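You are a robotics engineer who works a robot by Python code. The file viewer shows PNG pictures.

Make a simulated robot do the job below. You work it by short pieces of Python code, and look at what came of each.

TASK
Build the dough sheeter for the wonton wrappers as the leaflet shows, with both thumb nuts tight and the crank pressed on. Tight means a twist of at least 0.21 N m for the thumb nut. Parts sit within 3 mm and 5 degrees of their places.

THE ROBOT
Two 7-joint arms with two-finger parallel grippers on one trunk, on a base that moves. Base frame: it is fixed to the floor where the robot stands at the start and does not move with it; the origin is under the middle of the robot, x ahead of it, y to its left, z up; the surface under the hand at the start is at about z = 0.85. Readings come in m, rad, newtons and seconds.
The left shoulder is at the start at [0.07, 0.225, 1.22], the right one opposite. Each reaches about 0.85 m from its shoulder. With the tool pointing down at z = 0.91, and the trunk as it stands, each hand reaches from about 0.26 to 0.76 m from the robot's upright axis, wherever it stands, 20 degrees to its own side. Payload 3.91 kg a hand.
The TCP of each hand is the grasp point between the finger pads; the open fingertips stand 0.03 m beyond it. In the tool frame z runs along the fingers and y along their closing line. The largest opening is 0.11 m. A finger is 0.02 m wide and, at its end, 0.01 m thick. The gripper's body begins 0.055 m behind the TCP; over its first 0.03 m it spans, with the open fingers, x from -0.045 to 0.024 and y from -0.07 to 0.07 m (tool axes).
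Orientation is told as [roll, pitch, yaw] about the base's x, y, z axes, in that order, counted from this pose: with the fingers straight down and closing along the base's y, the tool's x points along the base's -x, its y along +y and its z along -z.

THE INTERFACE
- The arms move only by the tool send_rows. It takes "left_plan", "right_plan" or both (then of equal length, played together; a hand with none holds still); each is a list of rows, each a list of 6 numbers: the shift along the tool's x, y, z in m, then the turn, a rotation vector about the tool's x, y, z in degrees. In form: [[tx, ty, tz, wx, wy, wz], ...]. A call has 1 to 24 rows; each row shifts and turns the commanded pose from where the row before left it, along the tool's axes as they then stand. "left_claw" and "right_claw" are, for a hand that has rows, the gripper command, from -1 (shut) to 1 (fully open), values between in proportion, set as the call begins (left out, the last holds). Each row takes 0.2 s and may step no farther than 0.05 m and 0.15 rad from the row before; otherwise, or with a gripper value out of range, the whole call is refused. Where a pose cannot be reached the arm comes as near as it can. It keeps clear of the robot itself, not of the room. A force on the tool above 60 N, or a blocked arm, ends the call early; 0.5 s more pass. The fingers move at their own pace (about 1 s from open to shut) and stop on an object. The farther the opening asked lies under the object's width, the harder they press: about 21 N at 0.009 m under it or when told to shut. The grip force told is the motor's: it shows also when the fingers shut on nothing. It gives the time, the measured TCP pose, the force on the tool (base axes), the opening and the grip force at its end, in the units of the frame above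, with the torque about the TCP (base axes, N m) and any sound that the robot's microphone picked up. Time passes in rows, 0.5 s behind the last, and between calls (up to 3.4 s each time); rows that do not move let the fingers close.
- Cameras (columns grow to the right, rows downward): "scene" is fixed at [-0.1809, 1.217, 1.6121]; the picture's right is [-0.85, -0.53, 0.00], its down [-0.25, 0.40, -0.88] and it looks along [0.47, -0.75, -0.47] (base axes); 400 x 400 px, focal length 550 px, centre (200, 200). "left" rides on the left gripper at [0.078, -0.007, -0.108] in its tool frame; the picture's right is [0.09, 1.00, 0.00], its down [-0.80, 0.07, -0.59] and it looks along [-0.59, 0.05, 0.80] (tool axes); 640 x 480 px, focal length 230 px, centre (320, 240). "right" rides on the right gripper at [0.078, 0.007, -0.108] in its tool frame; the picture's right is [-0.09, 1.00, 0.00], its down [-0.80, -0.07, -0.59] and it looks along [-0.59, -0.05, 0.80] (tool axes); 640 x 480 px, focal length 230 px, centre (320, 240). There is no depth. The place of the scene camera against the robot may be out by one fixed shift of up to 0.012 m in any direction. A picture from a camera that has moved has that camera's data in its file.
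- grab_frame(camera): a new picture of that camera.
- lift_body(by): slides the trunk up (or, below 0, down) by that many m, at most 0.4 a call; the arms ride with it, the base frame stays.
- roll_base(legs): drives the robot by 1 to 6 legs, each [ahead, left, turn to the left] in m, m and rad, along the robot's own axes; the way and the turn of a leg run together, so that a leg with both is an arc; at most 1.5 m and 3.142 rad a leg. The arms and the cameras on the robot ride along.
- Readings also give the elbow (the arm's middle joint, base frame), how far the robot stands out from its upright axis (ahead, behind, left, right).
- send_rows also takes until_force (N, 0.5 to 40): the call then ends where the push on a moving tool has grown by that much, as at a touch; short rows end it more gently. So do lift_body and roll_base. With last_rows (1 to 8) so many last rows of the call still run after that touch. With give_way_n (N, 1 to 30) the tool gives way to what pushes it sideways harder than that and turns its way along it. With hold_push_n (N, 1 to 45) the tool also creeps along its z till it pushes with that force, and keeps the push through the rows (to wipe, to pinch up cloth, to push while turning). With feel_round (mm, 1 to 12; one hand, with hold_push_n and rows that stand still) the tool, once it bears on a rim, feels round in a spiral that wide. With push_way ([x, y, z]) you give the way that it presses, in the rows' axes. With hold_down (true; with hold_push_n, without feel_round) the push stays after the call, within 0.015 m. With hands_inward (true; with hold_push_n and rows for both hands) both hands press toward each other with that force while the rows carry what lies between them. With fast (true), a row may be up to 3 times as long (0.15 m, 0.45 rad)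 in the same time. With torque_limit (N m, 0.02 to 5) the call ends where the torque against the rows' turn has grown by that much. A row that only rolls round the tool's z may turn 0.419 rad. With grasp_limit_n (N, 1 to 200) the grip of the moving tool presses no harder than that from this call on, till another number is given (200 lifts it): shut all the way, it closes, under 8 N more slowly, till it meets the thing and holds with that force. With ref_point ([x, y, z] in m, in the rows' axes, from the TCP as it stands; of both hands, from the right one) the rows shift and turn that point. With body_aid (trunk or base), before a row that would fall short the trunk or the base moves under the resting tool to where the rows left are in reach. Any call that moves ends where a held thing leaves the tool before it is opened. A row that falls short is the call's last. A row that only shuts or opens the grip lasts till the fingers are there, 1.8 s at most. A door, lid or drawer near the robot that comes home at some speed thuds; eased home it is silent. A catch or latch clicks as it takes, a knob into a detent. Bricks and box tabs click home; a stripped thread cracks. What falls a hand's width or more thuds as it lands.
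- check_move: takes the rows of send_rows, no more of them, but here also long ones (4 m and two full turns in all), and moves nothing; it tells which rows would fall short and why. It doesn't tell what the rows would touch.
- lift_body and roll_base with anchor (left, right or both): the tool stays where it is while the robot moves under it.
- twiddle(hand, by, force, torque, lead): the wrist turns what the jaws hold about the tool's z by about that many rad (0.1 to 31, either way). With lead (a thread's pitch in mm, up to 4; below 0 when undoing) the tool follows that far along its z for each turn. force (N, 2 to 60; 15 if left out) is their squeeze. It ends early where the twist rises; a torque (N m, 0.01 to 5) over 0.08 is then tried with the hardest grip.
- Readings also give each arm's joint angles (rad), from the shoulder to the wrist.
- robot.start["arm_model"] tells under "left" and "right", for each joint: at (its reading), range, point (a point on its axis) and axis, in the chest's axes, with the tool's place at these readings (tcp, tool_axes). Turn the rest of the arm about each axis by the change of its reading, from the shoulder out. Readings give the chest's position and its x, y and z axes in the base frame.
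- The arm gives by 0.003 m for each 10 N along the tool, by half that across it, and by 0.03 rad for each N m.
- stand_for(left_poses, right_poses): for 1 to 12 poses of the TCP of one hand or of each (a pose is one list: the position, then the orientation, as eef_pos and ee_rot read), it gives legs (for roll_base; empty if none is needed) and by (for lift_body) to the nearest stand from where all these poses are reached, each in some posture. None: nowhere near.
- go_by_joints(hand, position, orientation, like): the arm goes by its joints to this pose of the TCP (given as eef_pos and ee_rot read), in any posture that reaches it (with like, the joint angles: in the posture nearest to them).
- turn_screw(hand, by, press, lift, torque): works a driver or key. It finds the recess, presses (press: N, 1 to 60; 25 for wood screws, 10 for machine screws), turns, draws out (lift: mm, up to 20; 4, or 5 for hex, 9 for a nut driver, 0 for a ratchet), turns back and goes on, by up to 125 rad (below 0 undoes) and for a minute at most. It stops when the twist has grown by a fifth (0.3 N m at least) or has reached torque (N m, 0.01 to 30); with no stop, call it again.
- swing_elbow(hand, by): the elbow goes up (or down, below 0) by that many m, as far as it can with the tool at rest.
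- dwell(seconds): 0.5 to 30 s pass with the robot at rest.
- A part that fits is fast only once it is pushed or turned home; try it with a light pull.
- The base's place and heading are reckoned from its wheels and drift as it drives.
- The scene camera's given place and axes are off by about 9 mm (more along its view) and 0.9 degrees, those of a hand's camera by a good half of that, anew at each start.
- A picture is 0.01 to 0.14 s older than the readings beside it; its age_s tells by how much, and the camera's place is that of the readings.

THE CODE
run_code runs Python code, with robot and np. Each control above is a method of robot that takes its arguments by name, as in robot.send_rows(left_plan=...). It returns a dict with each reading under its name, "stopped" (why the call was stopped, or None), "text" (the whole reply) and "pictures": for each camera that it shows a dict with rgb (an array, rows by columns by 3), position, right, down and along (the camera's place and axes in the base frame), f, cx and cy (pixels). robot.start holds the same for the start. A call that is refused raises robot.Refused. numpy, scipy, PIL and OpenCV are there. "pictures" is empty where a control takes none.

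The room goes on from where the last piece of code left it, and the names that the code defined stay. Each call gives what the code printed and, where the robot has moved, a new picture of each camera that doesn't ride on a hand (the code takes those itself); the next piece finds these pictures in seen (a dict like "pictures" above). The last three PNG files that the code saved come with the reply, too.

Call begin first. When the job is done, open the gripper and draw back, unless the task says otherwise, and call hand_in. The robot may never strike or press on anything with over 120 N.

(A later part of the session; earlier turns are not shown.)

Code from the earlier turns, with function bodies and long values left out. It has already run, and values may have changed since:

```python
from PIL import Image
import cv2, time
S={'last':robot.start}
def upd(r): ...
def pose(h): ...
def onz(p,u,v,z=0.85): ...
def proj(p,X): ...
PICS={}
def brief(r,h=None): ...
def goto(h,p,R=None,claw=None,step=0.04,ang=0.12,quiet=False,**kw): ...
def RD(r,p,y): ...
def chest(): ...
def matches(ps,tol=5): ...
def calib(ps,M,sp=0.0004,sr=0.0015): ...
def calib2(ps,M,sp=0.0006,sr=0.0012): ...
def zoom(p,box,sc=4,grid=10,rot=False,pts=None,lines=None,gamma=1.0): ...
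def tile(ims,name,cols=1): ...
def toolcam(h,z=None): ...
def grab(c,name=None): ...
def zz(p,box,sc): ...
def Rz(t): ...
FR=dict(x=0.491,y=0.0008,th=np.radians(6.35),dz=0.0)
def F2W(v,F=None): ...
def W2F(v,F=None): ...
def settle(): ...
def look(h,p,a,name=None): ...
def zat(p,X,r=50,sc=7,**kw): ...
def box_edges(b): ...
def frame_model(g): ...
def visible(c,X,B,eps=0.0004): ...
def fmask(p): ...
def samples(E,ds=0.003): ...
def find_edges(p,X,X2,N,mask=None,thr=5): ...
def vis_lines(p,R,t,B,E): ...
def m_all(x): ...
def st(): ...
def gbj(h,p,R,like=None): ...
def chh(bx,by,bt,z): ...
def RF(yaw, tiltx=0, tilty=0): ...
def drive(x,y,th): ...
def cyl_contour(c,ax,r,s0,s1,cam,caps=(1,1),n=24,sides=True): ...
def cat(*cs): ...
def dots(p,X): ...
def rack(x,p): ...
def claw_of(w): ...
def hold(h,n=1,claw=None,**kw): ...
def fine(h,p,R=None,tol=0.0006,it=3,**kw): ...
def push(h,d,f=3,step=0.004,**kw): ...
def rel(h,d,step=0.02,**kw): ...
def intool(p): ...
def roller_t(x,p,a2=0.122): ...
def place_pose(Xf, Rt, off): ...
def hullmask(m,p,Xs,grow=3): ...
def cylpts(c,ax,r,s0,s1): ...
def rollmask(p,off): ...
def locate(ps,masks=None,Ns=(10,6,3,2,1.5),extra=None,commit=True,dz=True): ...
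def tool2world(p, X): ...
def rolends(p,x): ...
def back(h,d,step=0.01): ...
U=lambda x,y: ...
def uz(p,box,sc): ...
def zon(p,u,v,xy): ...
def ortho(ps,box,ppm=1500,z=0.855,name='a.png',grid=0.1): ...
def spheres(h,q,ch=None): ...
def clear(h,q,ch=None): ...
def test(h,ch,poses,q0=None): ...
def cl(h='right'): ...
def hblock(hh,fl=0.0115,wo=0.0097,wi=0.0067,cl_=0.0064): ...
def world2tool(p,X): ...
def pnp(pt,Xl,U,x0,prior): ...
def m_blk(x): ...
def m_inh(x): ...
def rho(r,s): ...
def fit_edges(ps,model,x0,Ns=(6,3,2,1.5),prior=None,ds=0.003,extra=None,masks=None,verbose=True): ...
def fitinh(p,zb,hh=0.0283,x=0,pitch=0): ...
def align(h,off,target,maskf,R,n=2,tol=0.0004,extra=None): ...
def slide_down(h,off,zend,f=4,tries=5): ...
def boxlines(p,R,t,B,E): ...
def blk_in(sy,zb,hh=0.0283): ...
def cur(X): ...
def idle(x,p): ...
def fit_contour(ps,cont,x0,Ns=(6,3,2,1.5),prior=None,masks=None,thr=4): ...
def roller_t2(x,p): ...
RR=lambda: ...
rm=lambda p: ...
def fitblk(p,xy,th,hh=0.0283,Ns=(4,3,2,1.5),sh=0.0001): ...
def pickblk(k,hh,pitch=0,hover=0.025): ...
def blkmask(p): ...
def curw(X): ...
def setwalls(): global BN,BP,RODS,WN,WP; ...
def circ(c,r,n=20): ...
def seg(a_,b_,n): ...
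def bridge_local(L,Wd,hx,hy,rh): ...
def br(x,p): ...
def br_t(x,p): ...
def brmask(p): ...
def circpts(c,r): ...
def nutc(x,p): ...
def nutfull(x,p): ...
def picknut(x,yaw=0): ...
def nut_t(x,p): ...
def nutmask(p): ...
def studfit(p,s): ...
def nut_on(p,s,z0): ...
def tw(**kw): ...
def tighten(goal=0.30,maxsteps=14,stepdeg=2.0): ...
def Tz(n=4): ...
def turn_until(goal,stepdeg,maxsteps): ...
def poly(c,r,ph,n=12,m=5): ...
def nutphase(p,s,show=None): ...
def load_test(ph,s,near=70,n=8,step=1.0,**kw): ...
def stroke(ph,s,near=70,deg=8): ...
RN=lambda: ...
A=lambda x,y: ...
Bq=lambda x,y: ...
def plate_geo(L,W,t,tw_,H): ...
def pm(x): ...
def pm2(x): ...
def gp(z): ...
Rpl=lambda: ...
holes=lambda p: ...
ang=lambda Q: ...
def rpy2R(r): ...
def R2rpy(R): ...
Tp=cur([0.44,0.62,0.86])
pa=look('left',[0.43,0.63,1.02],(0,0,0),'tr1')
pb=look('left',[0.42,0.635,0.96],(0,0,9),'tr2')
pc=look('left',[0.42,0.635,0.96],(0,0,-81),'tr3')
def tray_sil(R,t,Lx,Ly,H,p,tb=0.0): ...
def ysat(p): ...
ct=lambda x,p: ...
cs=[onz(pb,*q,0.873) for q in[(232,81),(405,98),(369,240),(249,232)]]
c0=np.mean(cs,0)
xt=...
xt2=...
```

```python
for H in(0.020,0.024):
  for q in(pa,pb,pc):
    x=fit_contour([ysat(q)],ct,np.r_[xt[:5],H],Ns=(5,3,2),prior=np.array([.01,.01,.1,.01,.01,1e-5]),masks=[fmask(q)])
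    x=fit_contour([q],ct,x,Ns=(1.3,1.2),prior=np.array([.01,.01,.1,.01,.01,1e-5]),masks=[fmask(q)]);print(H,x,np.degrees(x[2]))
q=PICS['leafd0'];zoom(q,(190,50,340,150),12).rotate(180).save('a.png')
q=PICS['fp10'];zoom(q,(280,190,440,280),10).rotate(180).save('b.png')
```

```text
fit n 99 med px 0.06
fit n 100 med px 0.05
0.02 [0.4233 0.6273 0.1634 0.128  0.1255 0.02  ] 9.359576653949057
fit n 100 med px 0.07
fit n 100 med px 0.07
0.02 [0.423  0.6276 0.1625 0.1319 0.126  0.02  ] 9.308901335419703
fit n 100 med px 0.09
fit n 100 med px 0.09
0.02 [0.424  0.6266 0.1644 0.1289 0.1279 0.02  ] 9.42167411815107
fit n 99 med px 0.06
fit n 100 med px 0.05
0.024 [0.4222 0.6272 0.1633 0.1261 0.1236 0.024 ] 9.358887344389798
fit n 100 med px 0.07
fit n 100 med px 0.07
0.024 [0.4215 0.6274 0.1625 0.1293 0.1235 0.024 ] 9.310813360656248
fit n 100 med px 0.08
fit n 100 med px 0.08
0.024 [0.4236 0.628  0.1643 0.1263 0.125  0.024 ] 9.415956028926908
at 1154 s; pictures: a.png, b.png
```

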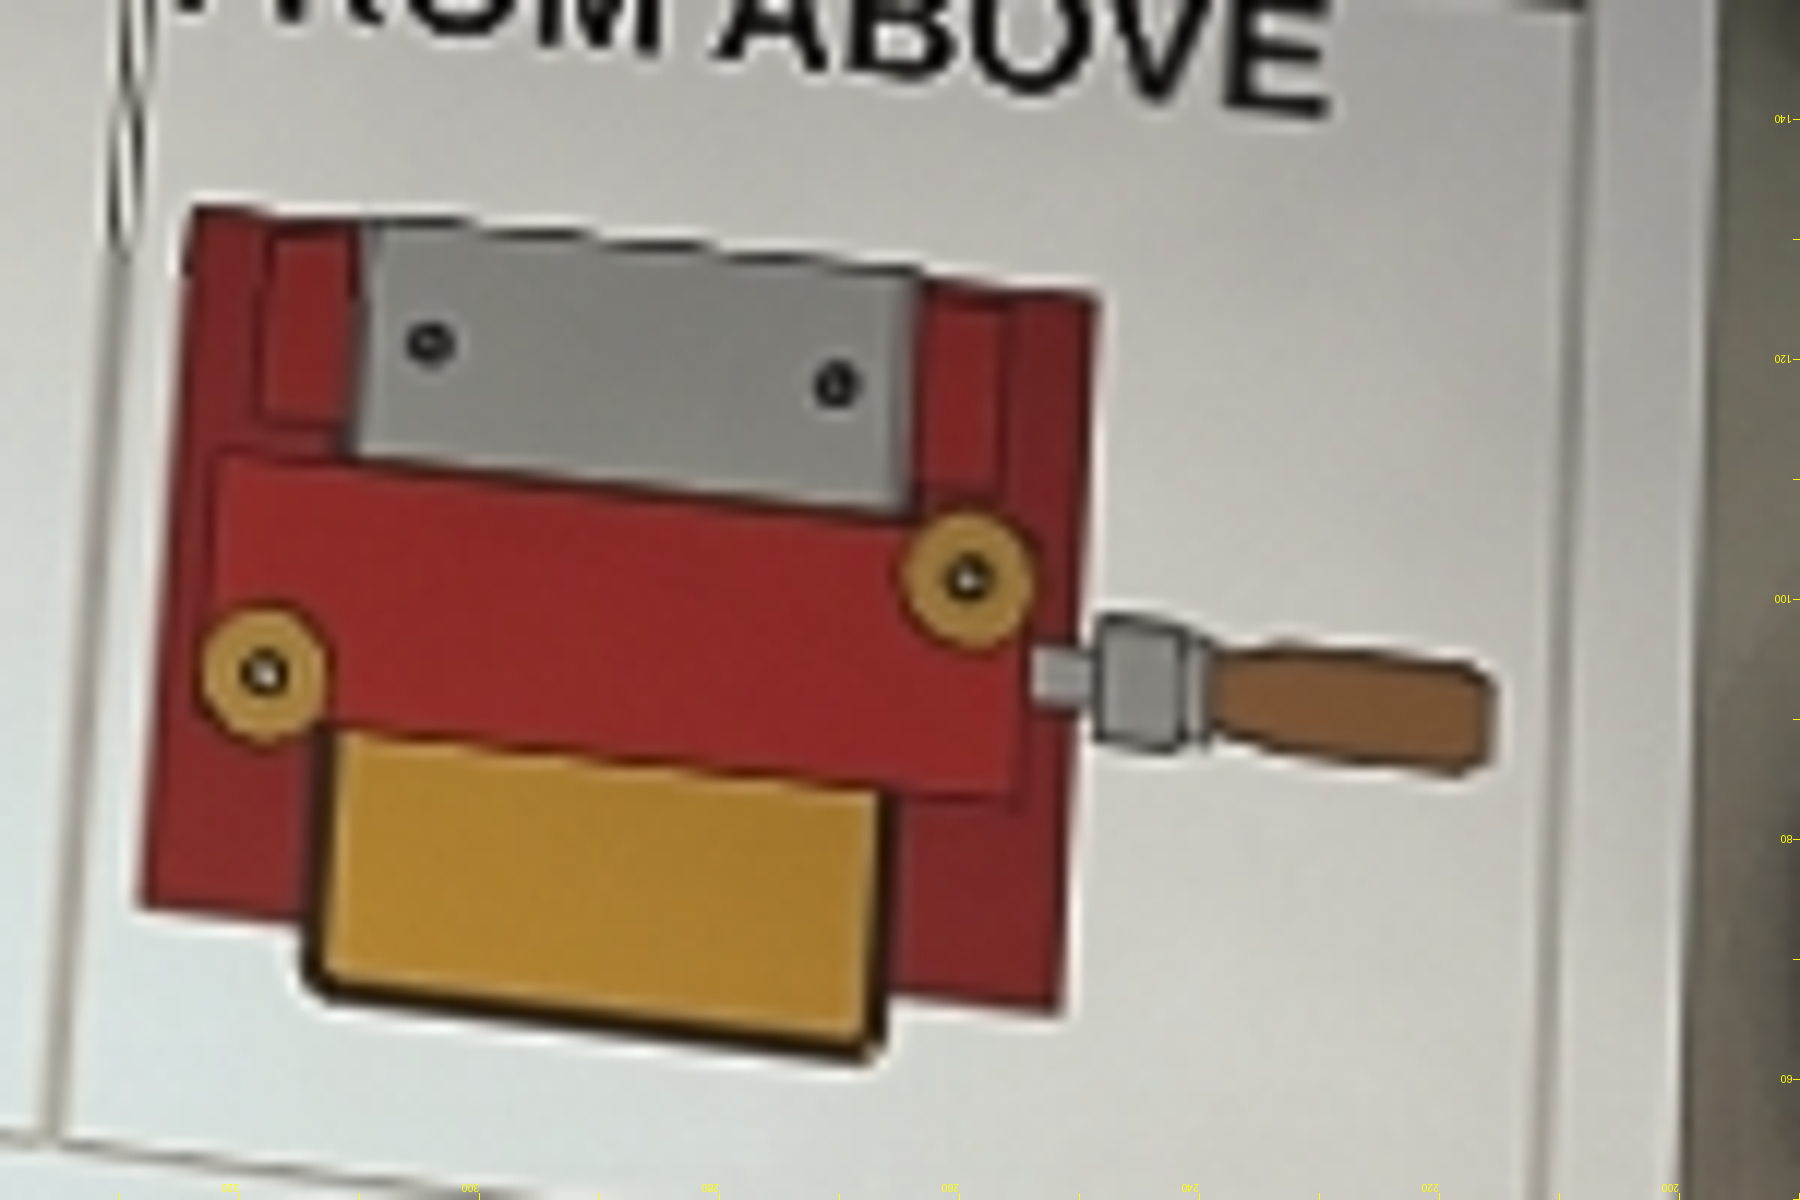

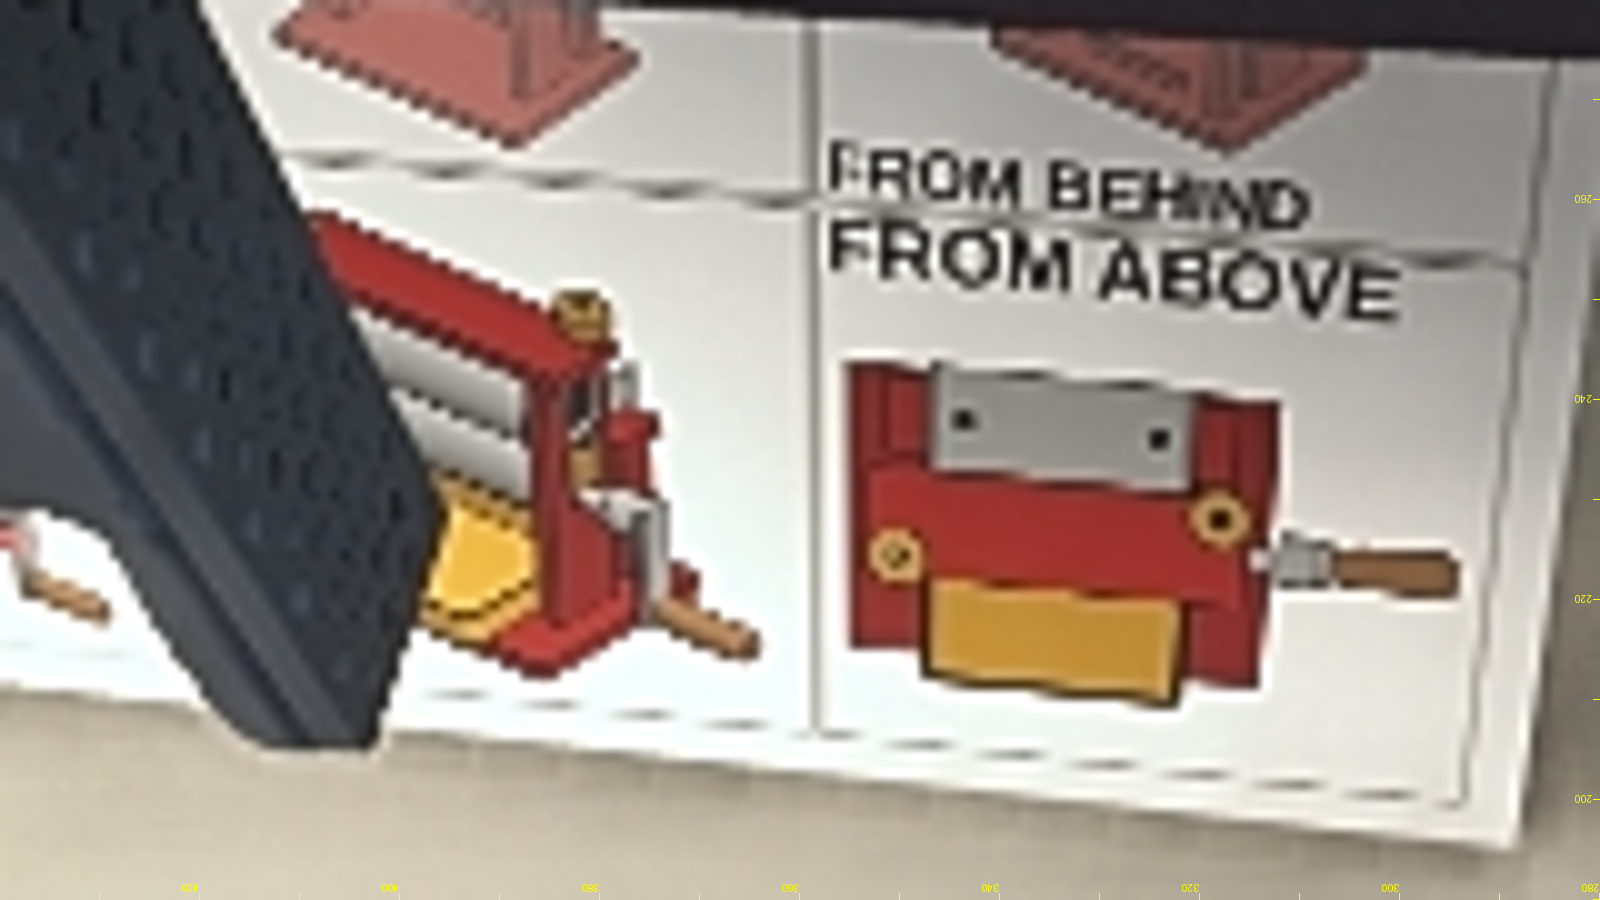

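```python
Hm,_=cv2.findHomography(np.float32([[192,205],[1102,292],[137,908],[1065,1018],[430,342],[836,385],[265,673],[969,578]]),np.float32([[.079,.1],[.079,-.1],[-.07,.1],[-.07,-.1],[.056,.045],[.056,-.045],[-.0177,.0763],[.0177,-.0763]]))
hp=lambda *q:np.round(cv2.perspectiveTransform(np.float32([q]),Hm)[0],4)
print('fit',hp([192,205],[1102,292],[137,908],[1065,1018],[430,342],[836,385],[265,673],[969,578]))
print('tray',hp([303,920],[892,995],[600,1035]));print('hub',hp([1095,680],[1185,688],[1208,690],[1497,720],[1140,615],[1135,750],[1028,675]))
xt=np.array([0.4232,0.6274,np.radians(9.35),0.130,0.126,0.021])
def RT(yaw,tilt): return Rz(np.radians(yaw))@RD(0,-tilt,0)
Rg=RT(9.35,30);print(Rg[:,2])
tip=np.r_[xt[:2],0.851]+Rz(xt[2])@[-0.042,-0.062,0.010]
test('left',chest(),[(tip-Rg[:,2]*0.03,Rg),(tip-Rg[:,2]*0.03+[0,0,0.12],Rg),([0.30,0.3,1.0],Rg),(F2W([-0.17,-0.062,0.91]),RT(7.7,30)),(F2W([-0.075,-0.062,0.90]),RT(7.7,30)),(F2W([-0.17,0.062,0.91]),RT(7.7,30))],q0=np.array(S['last']['left_joint angles']))
st()
```

```text
fit [[ 0.0797  0.1   ]
 [ 0.0797 -0.1004]
 [-0.0699  0.1004]
 [-0.0697 -0.1006]
 [ 0.0554  0.0446]
 [ 0.0549 -0.0446]
 [-0.0179  0.0759]
 [ 0.0176 -0.0754]]
tray [[-0.0683  0.0637]
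 [-0.0692 -0.064 ]
 [-0.0845 -0.0024]]
hub [[-0.0005 -0.1032]
 [-0.0002 -0.1221]
 [-0.0001 -0.127 ]
 [ 0.0002 -0.1871]
 [ 0.0137 -0.1119]
 [-0.0139 -0.1123]
 [-0.001  -0.089 ]]
[ 0.4934  0.0812 -0.866 ]
    [0.377 0.557 0.887] err 0.000 m 0.79 [ 0.1   1.6  -1.1   1.73 -0.06 -0.21  1.74] el [0.09 0.57 1.36] side 1.176(0) back 0.463(36) rod 0.930(0)
    [0.377 0.557 1.007] err 0.000 m 0.52 [ 1.05  1.9  -1.67  2.   -0.44 -0.18  1.73] el [0.01 0.56 1.4 ] side 1.176(0) back 0.463(36) rod 0.930(0)
    [0.3 0.3 1. ] err 0.130 m 0.00 [ 0.32  1.55 -1.24  2.51 -0.27 -1.03  1.93] el [0.1  0.57 1.34] side 1.174(43) back 0.569(36) rod 0.823(36)
    [ 0.325 -0.072  0.91 ] err 0.000 m 0.38 [ 0.53  0.09 -1.63  1.65  0.1  -1.63  1.65] el [0.23 0.27 1.1 ] side 0.803(36) back 0.597(8) rod 0.473(36)
    [ 0.419 -0.06   0.9  ] err 0.000 m 0.49 [ 0.5   0.08 -1.42  1.49  0.2  -1.47  1.34] el [0.23 0.27 1.1 ] side 0.803(36) back 0.514(40) rod 0.447(36)
    [0.308 0.05  0.91 ] err 0.000 m 0.43 [ 0.58  0.5  -1.71  2.01  0.02 -1.57  1.79] el [0.23 0.39 1.13] side 0.928(36) back 0.582(8) rod 0.590(36)
left [0.4196 0.6325 0.9587] [ -0.1   0.  -80.9] q [1.677, 1.323, -2.238, 1.216, -1.042, 0.209, 0.103] el [0.1745, 0.5516, 1.3607]
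right [ 0.4199 -0.1601  1.2194] [ 0.3 -0.2 30.3] q [2.445, 0.799, -2.187, 2.119, -1.314, 0.52, 2.244] el [0.2291, -0.3897, 1.5253]
base [0.0116, 0.0408, -0.002] chest [0.0167, 0.0427, 1.363] out [0.476, 0.265, 0.695, 0.503]
at 1154 s; pictures: none, as the robot has not moved
```

```python
goto('left',[0.44,0.62,1.05],RD(0,0,9))
goto('right',[0.42,-0.30,1.24],RD(0,0,10))
drive(-0.09,0.04,0)
TILT=25
Rg=RT(9.35,TILT)
def tgrip(z): return np.r_[xt[:2],0.851]+Rz(xt[2])@[-0.040,0.0618,z]-Rg[:,2]*0.03
test('left',chest(),[(tgrip(0.01),Rg),(tgrip(0.1),Rg),([0.30,0.4,1.0],Rg),([0.30,0.25,1.0],Rg),(F2W([-0.16,0.062,0.91]),RT(7.7,TILT)),(F2W([-0.075,0.062,0.90]),RT(7.7,TILT))],q0=np.array(S['last']['left_joint angles']))
goto('left',tgrip(0.07),Rg,claw=claw_of(0.018))
upd(robot.dwell(seconds=0.5));p=grab('left','tr4')
def fit_tray(p,x0,Ns=(8,5,3,2)):
    pr=np.array([.01,.01,.1,1e-5,1e-5,1e-5])
    x=fit_contour([ysat(p)],ct,x0,Ns=Ns,prior=pr,masks=[fmask(p)]);print(x,np.degrees(x[2]));return x
xt=fit_tray(p,xt)
zoom(p,(100,20,400,280),5,pts=proj(p,ct(xt,p)[0])[::3]).save('a.png')
```

```text
left pos [0.4391 0.6203 1.0515] rpy [-0.2 -0.2  8.8] F [-0.4, -0.2, 0.2] T [0.0, 0.0, 0.01] w 0.1103 gf 0.1
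right pos [ 0.4182 -0.3012  1.2389] rpy [0.6 0.  9.9] F [-0.5, 0.4, 0.0] T [0.02, -0.02, -0.02] w 0.042 gf 0.1
base [-0.0921, 0.0393, -0.004] None
    [0.361 0.68  0.888] err 0.000 m 0.90 [ 0.51  1.27 -1.05  0.99 -0.57  0.12  1.43] el [0.04 0.55 1.28] side 1.189(0) back 0.454(36) rod 0.986(0)
    [0.361 0.68  0.978] err 0.000 m 0.76 [ 0.51  1.48 -0.94  1.24 -0.7   0.09  1.51] el [0.01 0.56 1.34] side 1.189(0) back 0.454(36) rod 0.986(0)
    [0.3 0.4 1. ] err 0.000 m 0.33 [ 0.3   1.58 -0.82  2.18 -0.75 -0.54  2.13] el [-0.01  0.57  1.36] side 1.189(0) back 0.556(36) rod 0.920(36)
    [0.3  0.25 1.  ] err 0.000 m 0.24 [ 1.1   1.05 -1.55  2.22 -1.22 -0.83  2.76] el [0.13 0.52 1.29] side 1.125(43) back 0.578(36) rod 0.777(36)
    [0.318 0.052 0.91 ] err 0.000 m 0.59 [ 0.38  0.35 -1.04  1.74 -0.73 -1.42  1.92] el [0.09 0.35 1.11] side 0.927(36) back 0.590(40) rod 0.586(36)
    [0.402 0.063 0.9  ] err 0.000 m 0.67 [ 0.56  0.3  -1.04  1.47 -0.79 -1.24  1.92] el [0.14 0.34 1.13] side 0.927(36) back 0.505(40) rod 0.568(36)
left pos [0.3624 0.6804 0.9484] rpy [  0.1 -24.9   9.2] F [0.0, -0.3, 0.2] T [-0.02, -0.03, -0.01] w 0.0182 gf 0.0
fit n 76 med px 0.17
[0.4229 0.6291 0.1626 0.13   0.126  0.021 ] 9.316076492041937
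at 1162 s; pictures: scene, a.png
```

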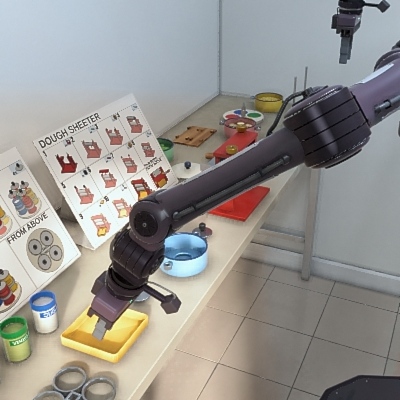

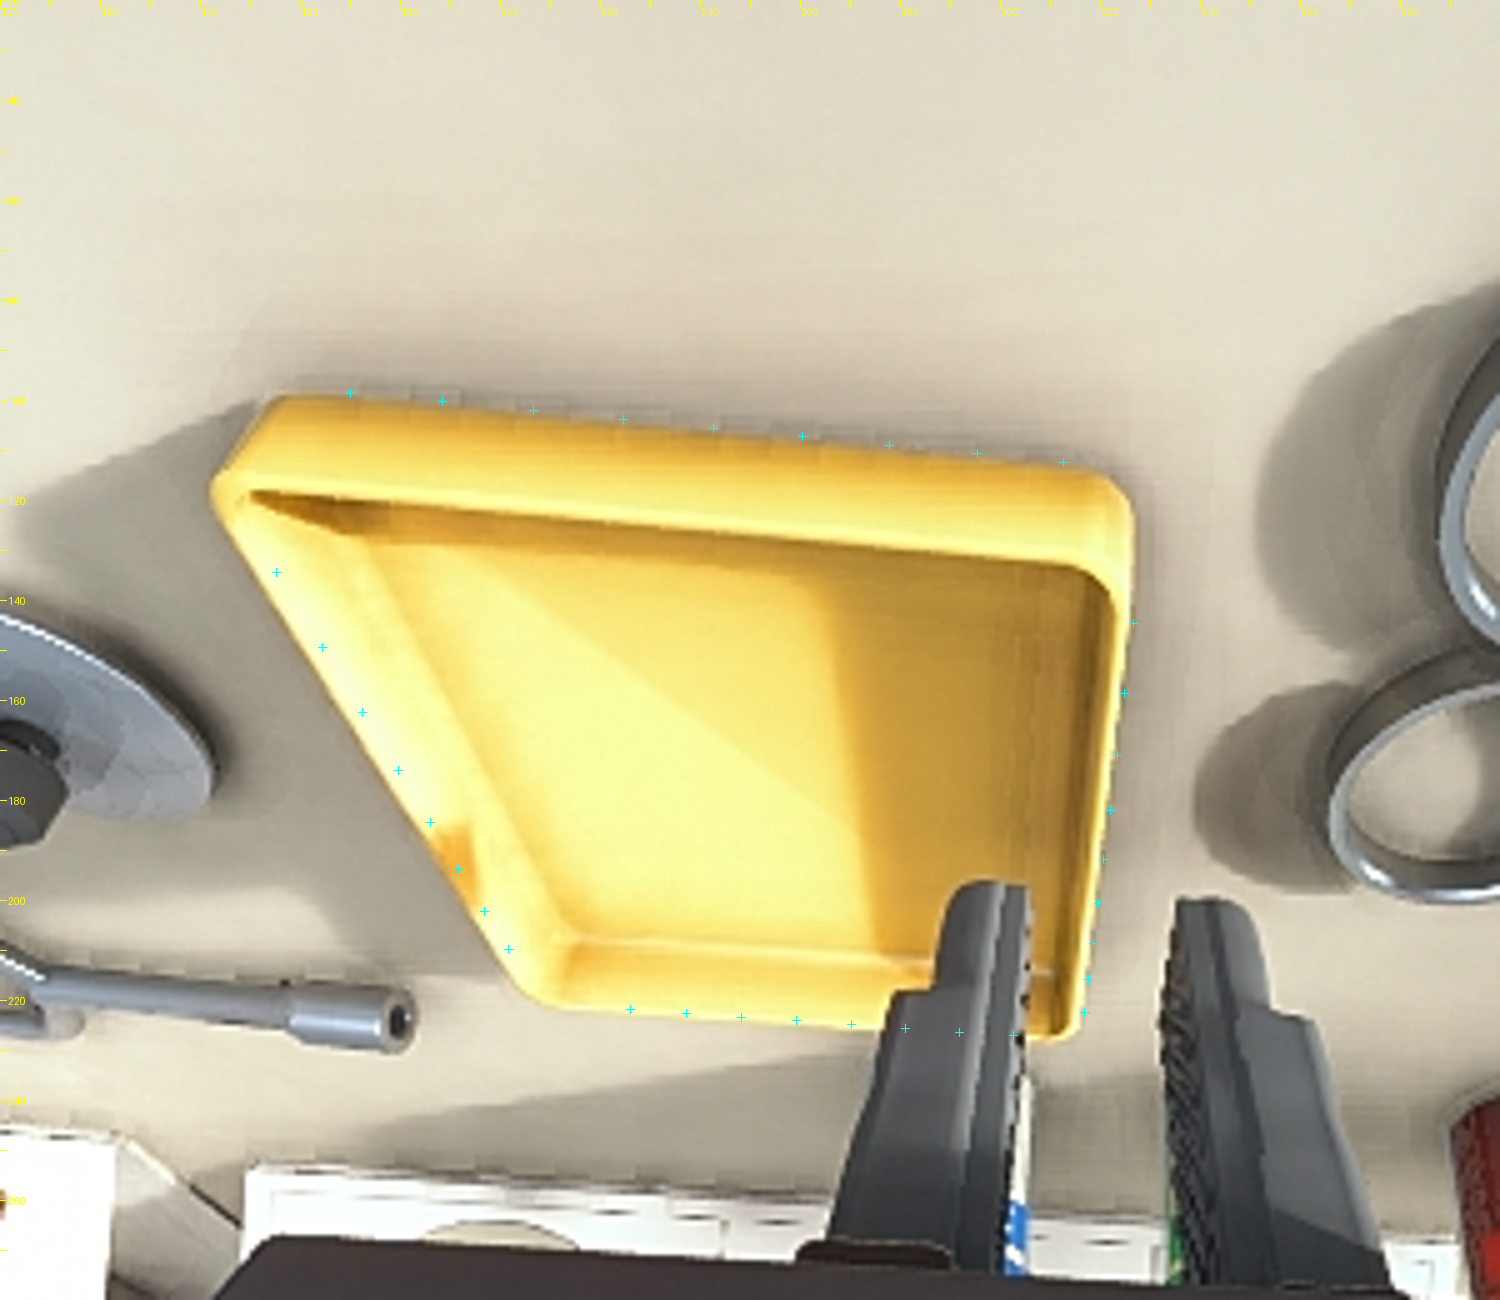

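```python
TP=[pa,pb,pc,p]
for k,q in enumerate(TP): q['k']=k
def tray_sil2(R,t,Lx,Ly,H,tb,tw_,p):
    X,X2=tray_sil(R,t,Lx,Ly,H,p,tb);c=R.T@(np.array(p['position'])-t);Xa=[];Xb=[]
    for ax,(a,b) in enumerate([(Lx/2,Ly/2),(Ly/2,Lx/2)]):
        for s in(-1,1):
            if s*c[ax]>0.075:
                for u in np.linspace(-b+0.014,b-0.014,25):
                    q=[s*(a-tw_),u,H] if ax==0 else [u,s*(a-tw_),H];q2=list(q);q2[1-ax]+=0.002;Xa.append(q);Xb.append(q2)
    if Xa: X=np.r_[X,np.array(Xa)@R.T+t];X2=np.r_[X2,np.array(Xb)@R.T+t]
    return X,X2
def tray_sil(R,t,Lx,Ly,H,p,tb=0.0):
    c=R.T@(np.array(p['position'])-t);Xa=[];Xb=[]
    for ax,(a,b) in enumerate([(Lx/2,Ly/2),(Ly/2,Lx/2)]):
        for s in(-1,1):
            bottom=s*c[ax]>a+0.009;z=0.0005 if bottom else H-0.0005;aa=a-(tb if bottom else 0)
            for u in np.linspace(-b+0.012,b-0.012,25):
                q=[s*aa,u,z] if ax==0 else [u,s*aa,z];q2=list(q);q2[1-ax]+=0.002;Xa.append(q);Xb.append(q2)
    return np.array(Xa)@R.T+t,np.array(Xb)@R.T+t
def ct2(x,q):
    o=x[5+4*q['k']:9+4*q['k']];return tray_sil2(Rz(o[2]),np.array([o[0],o[1],o[3]]),*x[:5],q)
x0=np.r_[0.128,0.126,0.023,0.001,0.0025,np.tile([0.4229,0.6277,0.1626,0.851],4)]
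pr=np.r_[.01,.01,.01,.003,.001,np.tile([.003,.003,.01,.0007],4)]
xx=fit_contour([ysat(q) for q in TP],lambda x,q:tuple(a[:100] for a in ct2(x,q)),x0,Ns=(5,3,2),prior=pr,masks=[fmask(q) for q in TP])
xx=fit_contour(TP,ct2,xx,Ns=(2,1.5,1.2),prior=pr,masks=[fmask(q) for q in TP]);print(xx[:5],xx[5:].reshape(4,4))
zoom(p,(100,60,400,260),5,pts=proj(p,ct2(xx,p)[0])[::3]).save('a.png')
```

```text
fit n 388 med px 0.15
fit n 440 med px 0.14
[0.1239 0.1223 0.0268 0.0007 0.0019] [[0.4212 0.6271 0.1631 0.851 ]
 [0.4232 0.6276 0.1618 0.8494]
 [0.4231 0.6298 0.1642 0.8517]
 [0.4198 0.6294 0.1624 0.8519]]
at 1162 s; pictures: a.png
```

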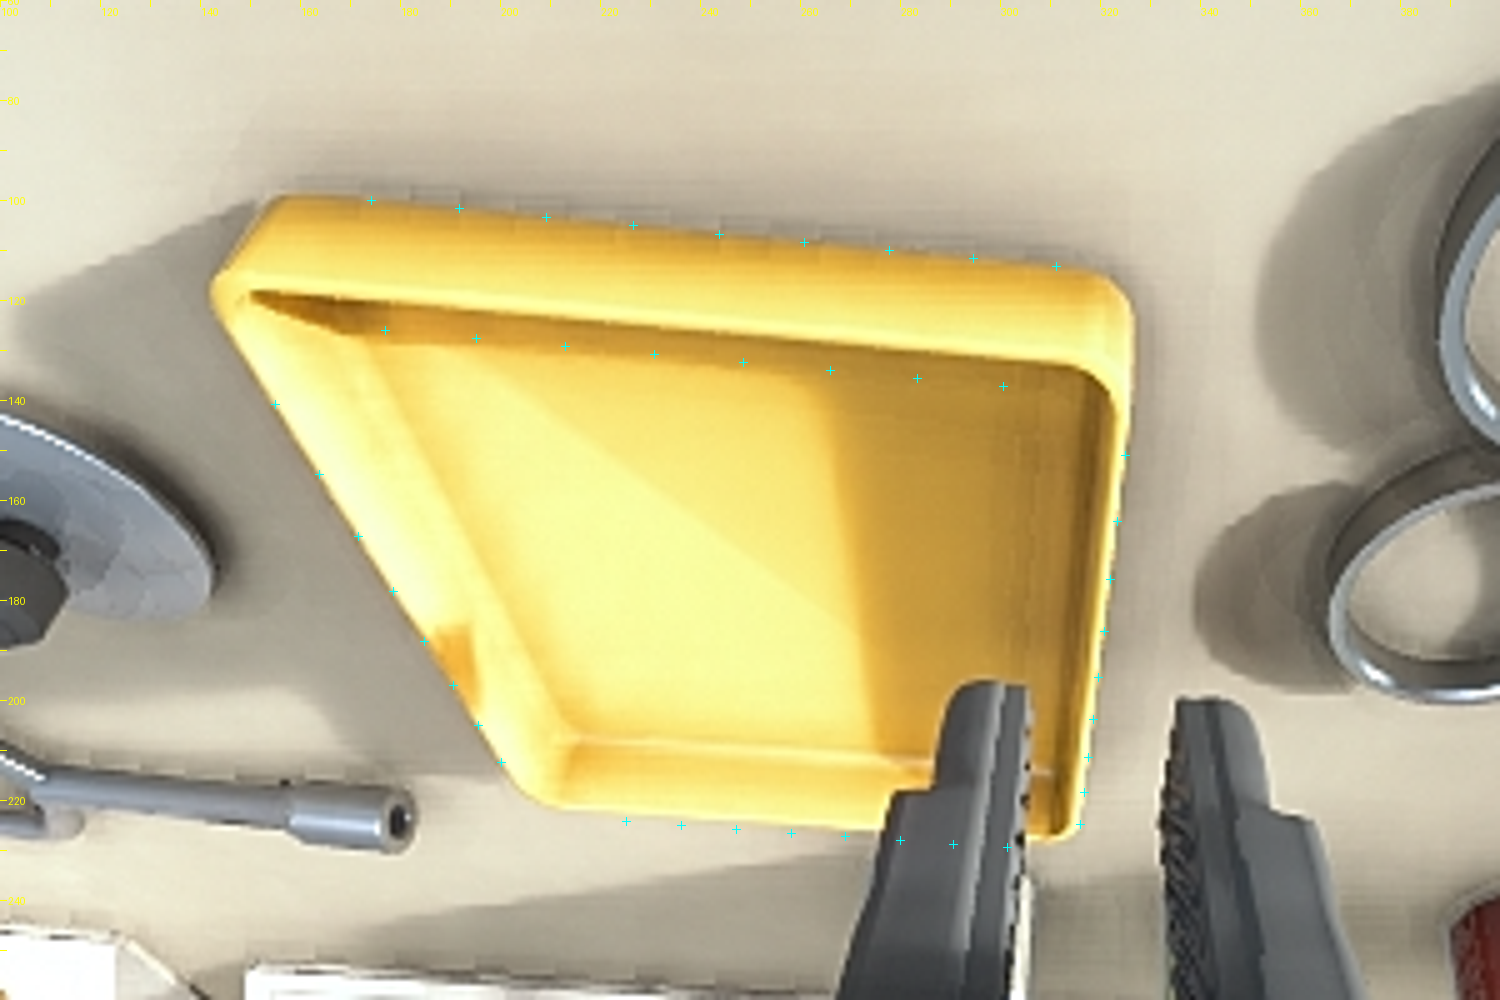

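```python
goto('left',tgrip(0.035),Rg,step=0.015)
upd(robot.dwell(seconds=0.5));p1=grab('left','tr5')
fine('left',tgrip(0.035),Rg)
r=push('left',tgrip(0.0100)-pose('left')[0],f=3,step=0.003)
upd(robot.dwell(seconds=0.5));p2=grab('left','tr6')
tile([zoom(q,(40,100,400,280),4) for q in(p1,p2)],'a.png')
```

```text
left pos [0.3616 0.6813 0.912 ] rpy [  0.1 -24.8   9.4] F [-0.5, 0.8, -0.1] T [0.01, -0.03, -0.01] w 0.0182 gf 0.0
left pos [0.36   0.6819 0.9132] rpy [ -0.2 -25.3   9.7] F [-0.4, -0.4, -0.5] T [-0.02, 0.04, 0.0] w 0.0182 gf 0.0
left pos [0.3622 0.6811 0.8865] rpy [ -0.2 -25.2   9.2] F [0.3, -0.2, 0.6] T [0.0, -0.03, -0.02] w 0.0182 gf 0.0
at 1167 s; pictures: scene, a.png
```

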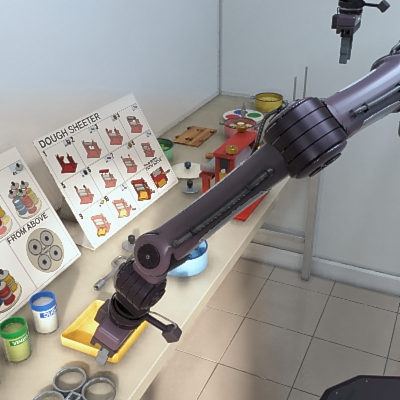

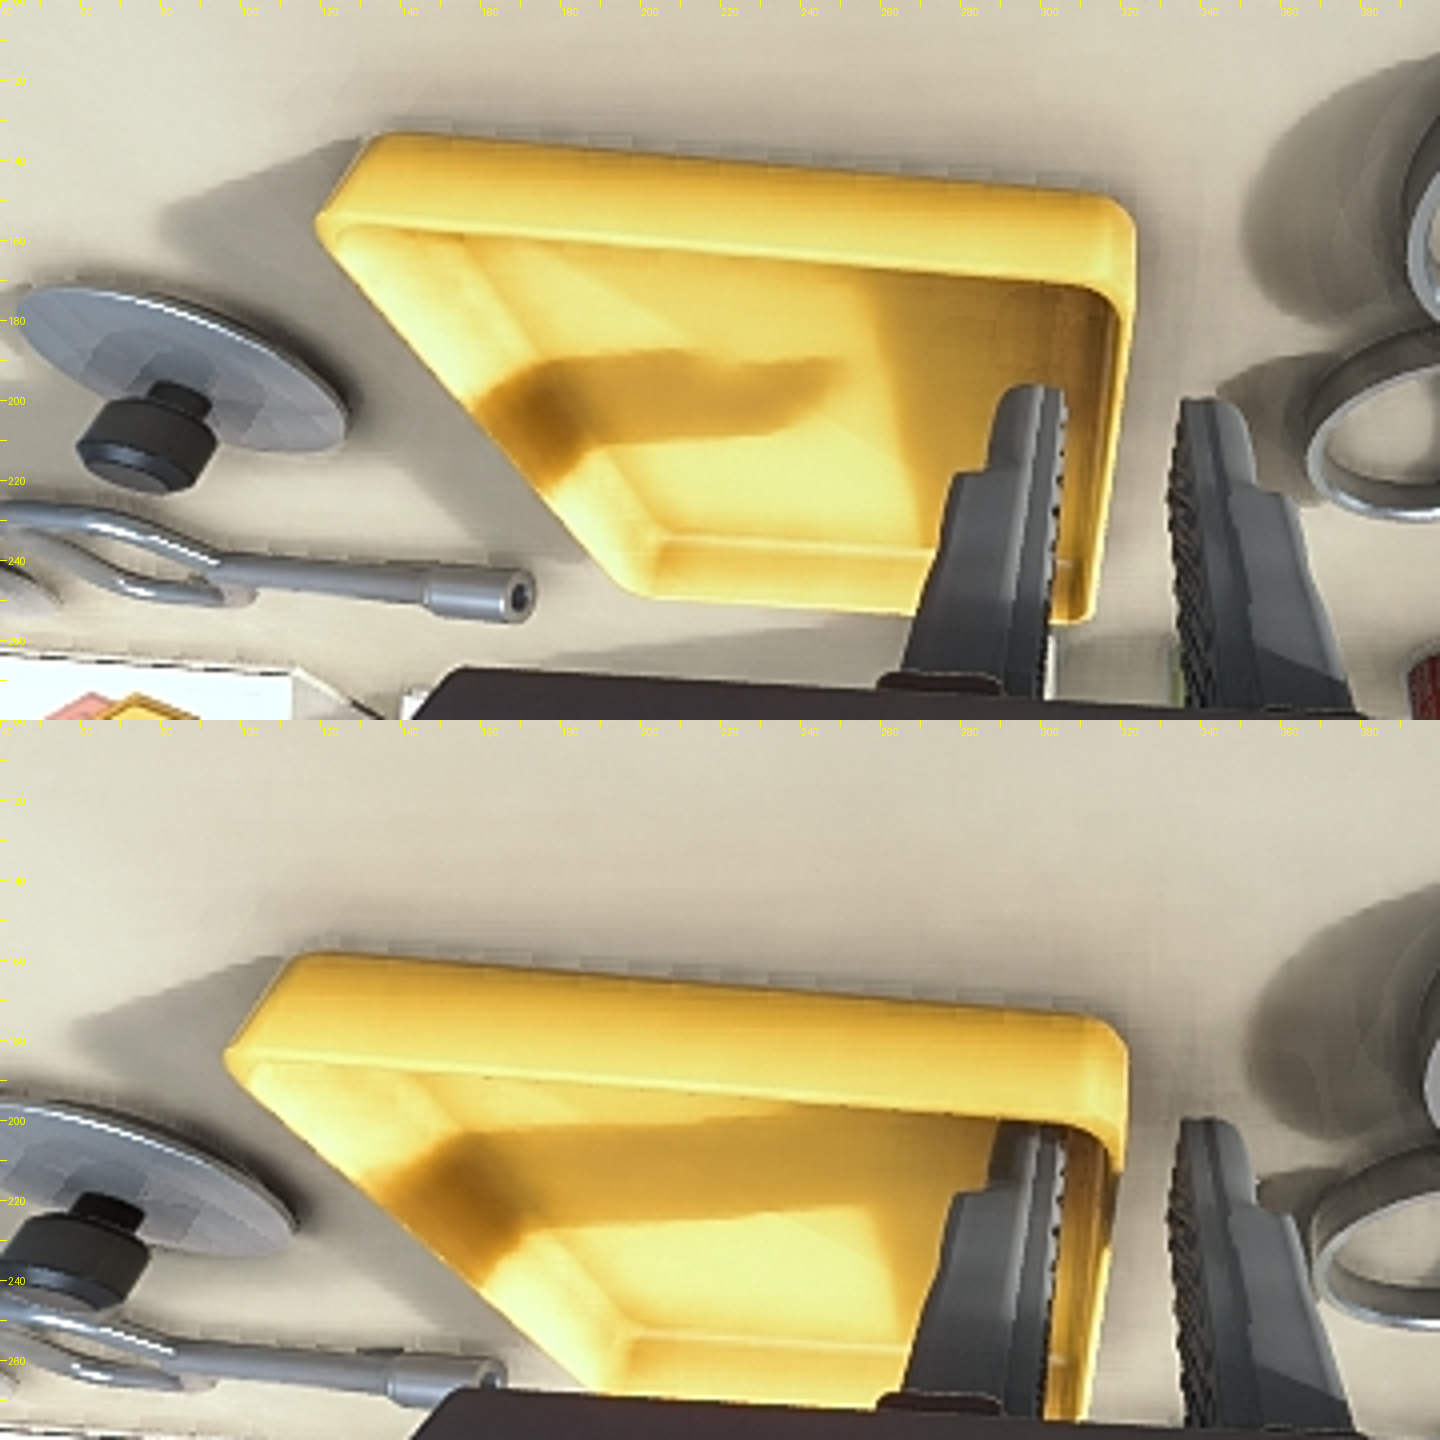

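```python
rel('left',[0,-0.001,0.0005])
r=hold('left',7,-1);brief(r,'left')
upd(robot.dwell(seconds=0.5));p3=grab('left','tr7')
rel('left',[0,0,0.02],step=0.005)
upd(robot.dwell(seconds=1.5));brief(S['last'],'left');print(S['last']['left_mean force']);p4=grab('left','tr8')
tile([zoom(q,(40,100,400,280),4) for q in(p3,p4)],'a.png')
```

```text
left pos [0.3619 0.6817 0.8875] rpy [ -0.2 -25.2   9.2] F [-0.4, -1.6, -0.7] T [-0.03, 0.0, -0.03] w 0.0182 gf 0.1
left pos [0.3625 0.6819 0.8891] rpy [ -0.2 -25.2   9.2] F [0.0, 0.5, 1.4] T [0.04, 0.01, -0.05] w 0.0023 gf 20.9
left pos [0.3622 0.6823 0.9077] rpy [ -0.1 -25.1   9.2] F [0.4, 0.2, -0.5] T [0.05, 0.08, -0.03] w 0.0023 gf 20.3
left pos [0.3625 0.6823 0.9076] rpy [ -0.1 -25.1   9.2] F [0.2, 0.1, -0.7] T [0.01, 0.03, -0.02] w 0.0023 gf 20.7
[0.14, 0.13, -0.86]
at 1173 s; pictures: scene, a.png
```

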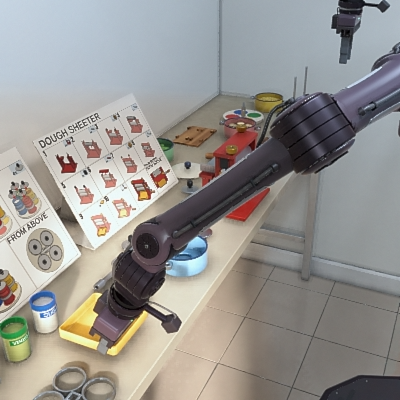

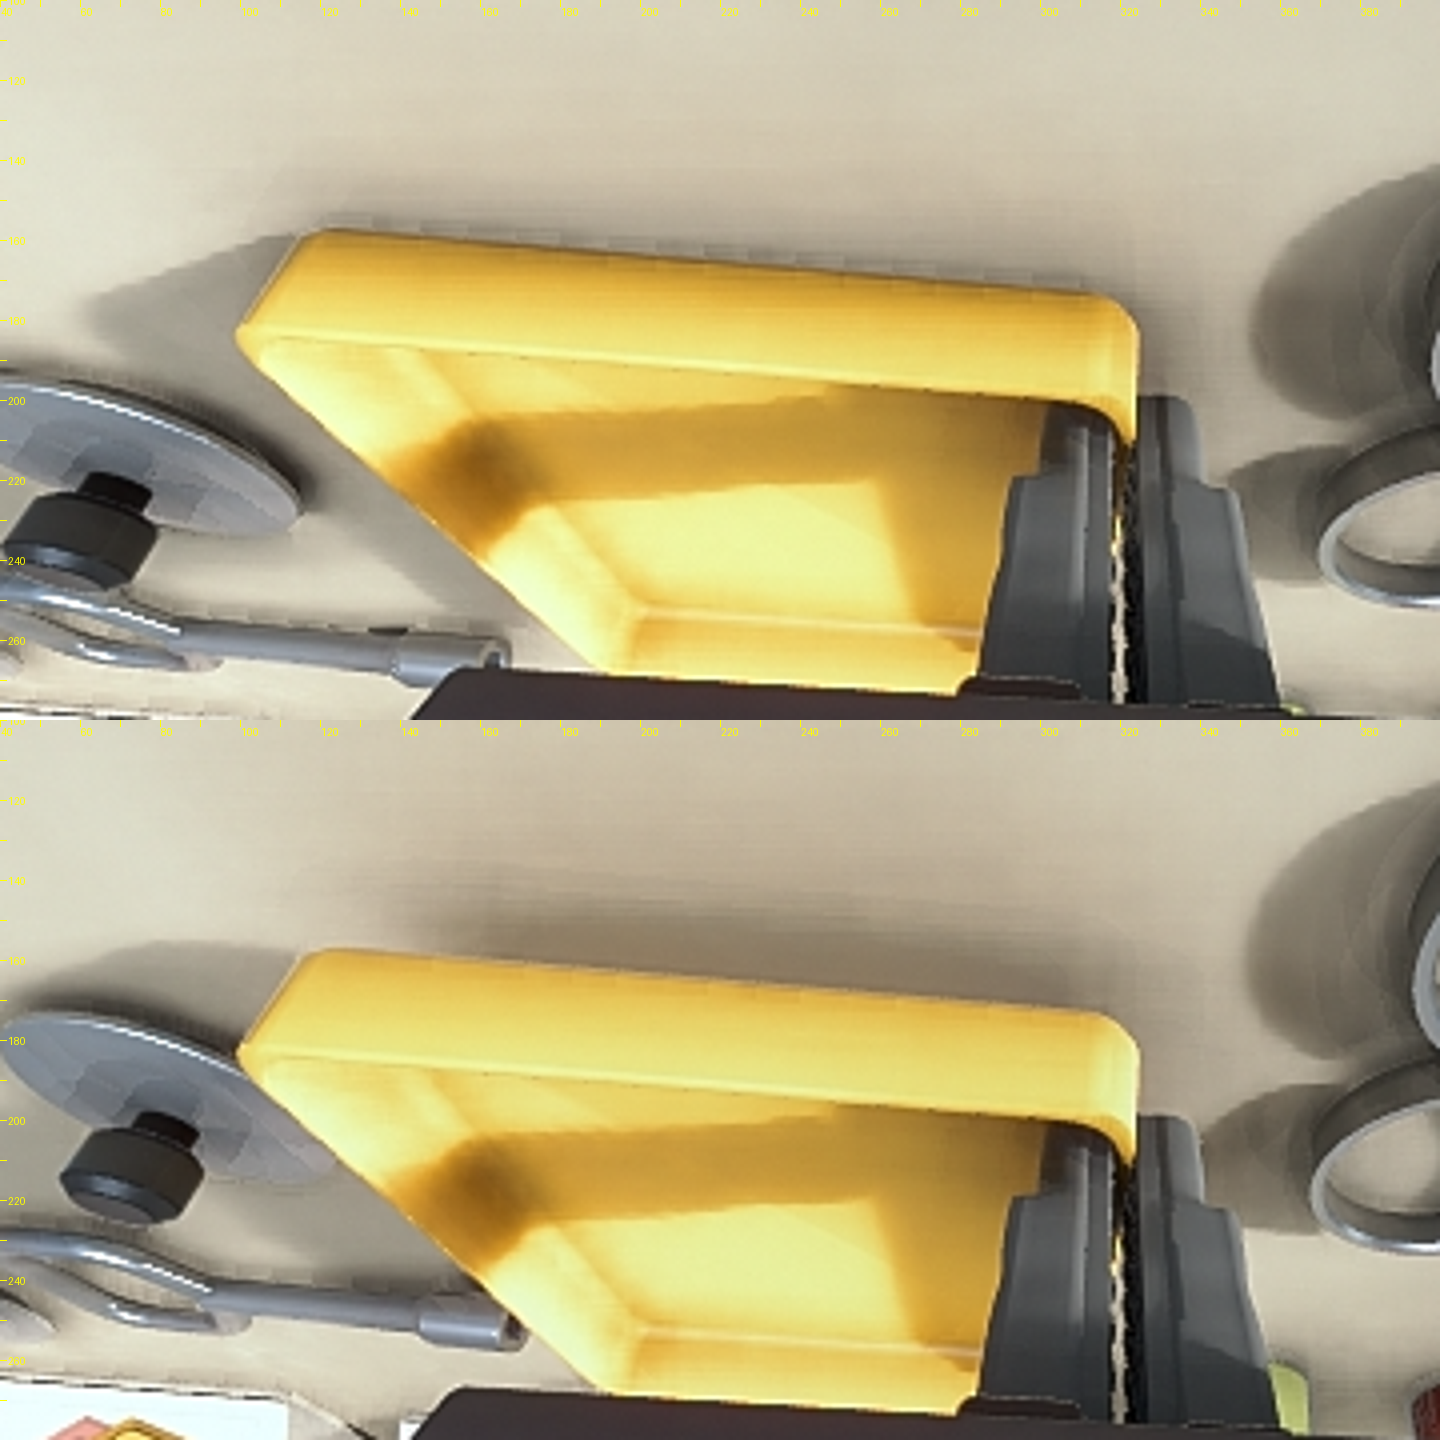

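```python
offT=p3['tR'].T@(np.array([0.4229,0.6291,0.851])-p3['tp']);print(offT);offT[1]=-0.0617
RTr=p3['tR'].T@Rz(np.radians(9.2))
Rtr=lambda:Rz(FR['th'])@RTr.T
print(np.degrees(R2rpy(Rtr())))
rel('left',[0,0,0.085],step=0.015)
for X in([-0.05,0.45,0.955],[-0.09,0.26,0.955],[-0.125,0.15,0.955],[-0.125,0.0,0.93]):
    r=goto('left',place_pose(X,Rtr(),offT),Rtr(),step=0.018,ang=0.05)
    if r['stopped']: break
upd(robot.dwell(seconds=0.5));p=grab('left','tr9')
Image.fromarray(np.asarray(p['rgb']).astype(np.uint8)).crop((0,0,640,300)).resize((1920,900),Image.BICUBIC).save('a.png');st()
```

```text
[-0.0301 -0.0616  0.0565]
[ -0.2292 -25.2101   7.7565]
left pos [0.3614 0.6825 0.9942] rpy [ -0.1 -25.1   9.2] F [0.5, 0.3, -1.4] T [0.02, 0.04, 0.02] w 0.0023 gf 21.3
left pos [0.3155 0.504  0.9923] rpy [ -0.1 -24.8   7.8] F [0.1, 0.6, -0.8] T [0.03, 0.07, -0.02] w 0.0023 gf 21.2
left pos [0.3027 0.3115 0.9924] rpy [ -0.3 -25.4   7.6] F [0.0, 0.7, -0.9] T [0.04, 0.07, 0.0] w 0.0023 gf 20.9
left pos [0.2823 0.1991 0.9933] rpy [ -0.3 -25.6   7.7] F [0.0, -0.2, -0.6] T [0.04, 0.06, 0.01] w 0.0023 gf 21.0
left pos [0.2839 0.192  0.9914] rpy [ -0.3 -25.6   7.6] F [0.1, -0.6, -0.1] T [0.07, 0.06, -0.04] w 0.0023 gf 21.2
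  >> left hand out of reach, approached as far as the arm can: row 1 (row 1: joint 5, 7 at its end (1 is at the shoulder); short by 0.01 m and 0.0 rad)
left [0.2838 0.192  0.9914] [ -0.5 -25.5   7.7] q [0.99, 0.829, -1.471, 2.227, -1.48, -0.958, 3.035] el [0.1647, 0.4729, 1.2479]
right [ 0.3211 -0.303   1.2386] [ 0.1  0.  10. ] q [2.761, 1.037, -2.557, 2.009, -1.47, 0.503, 2.114] el [0.0574, -0.4378, 1.5114]
base [-0.0917, 0.0392, -0.004] chest [-0.0847, 0.038, 1.3657] out [0.461, 0.265, 0.498, 0.559]
at 1184 s; pictures: scene, a.png
```

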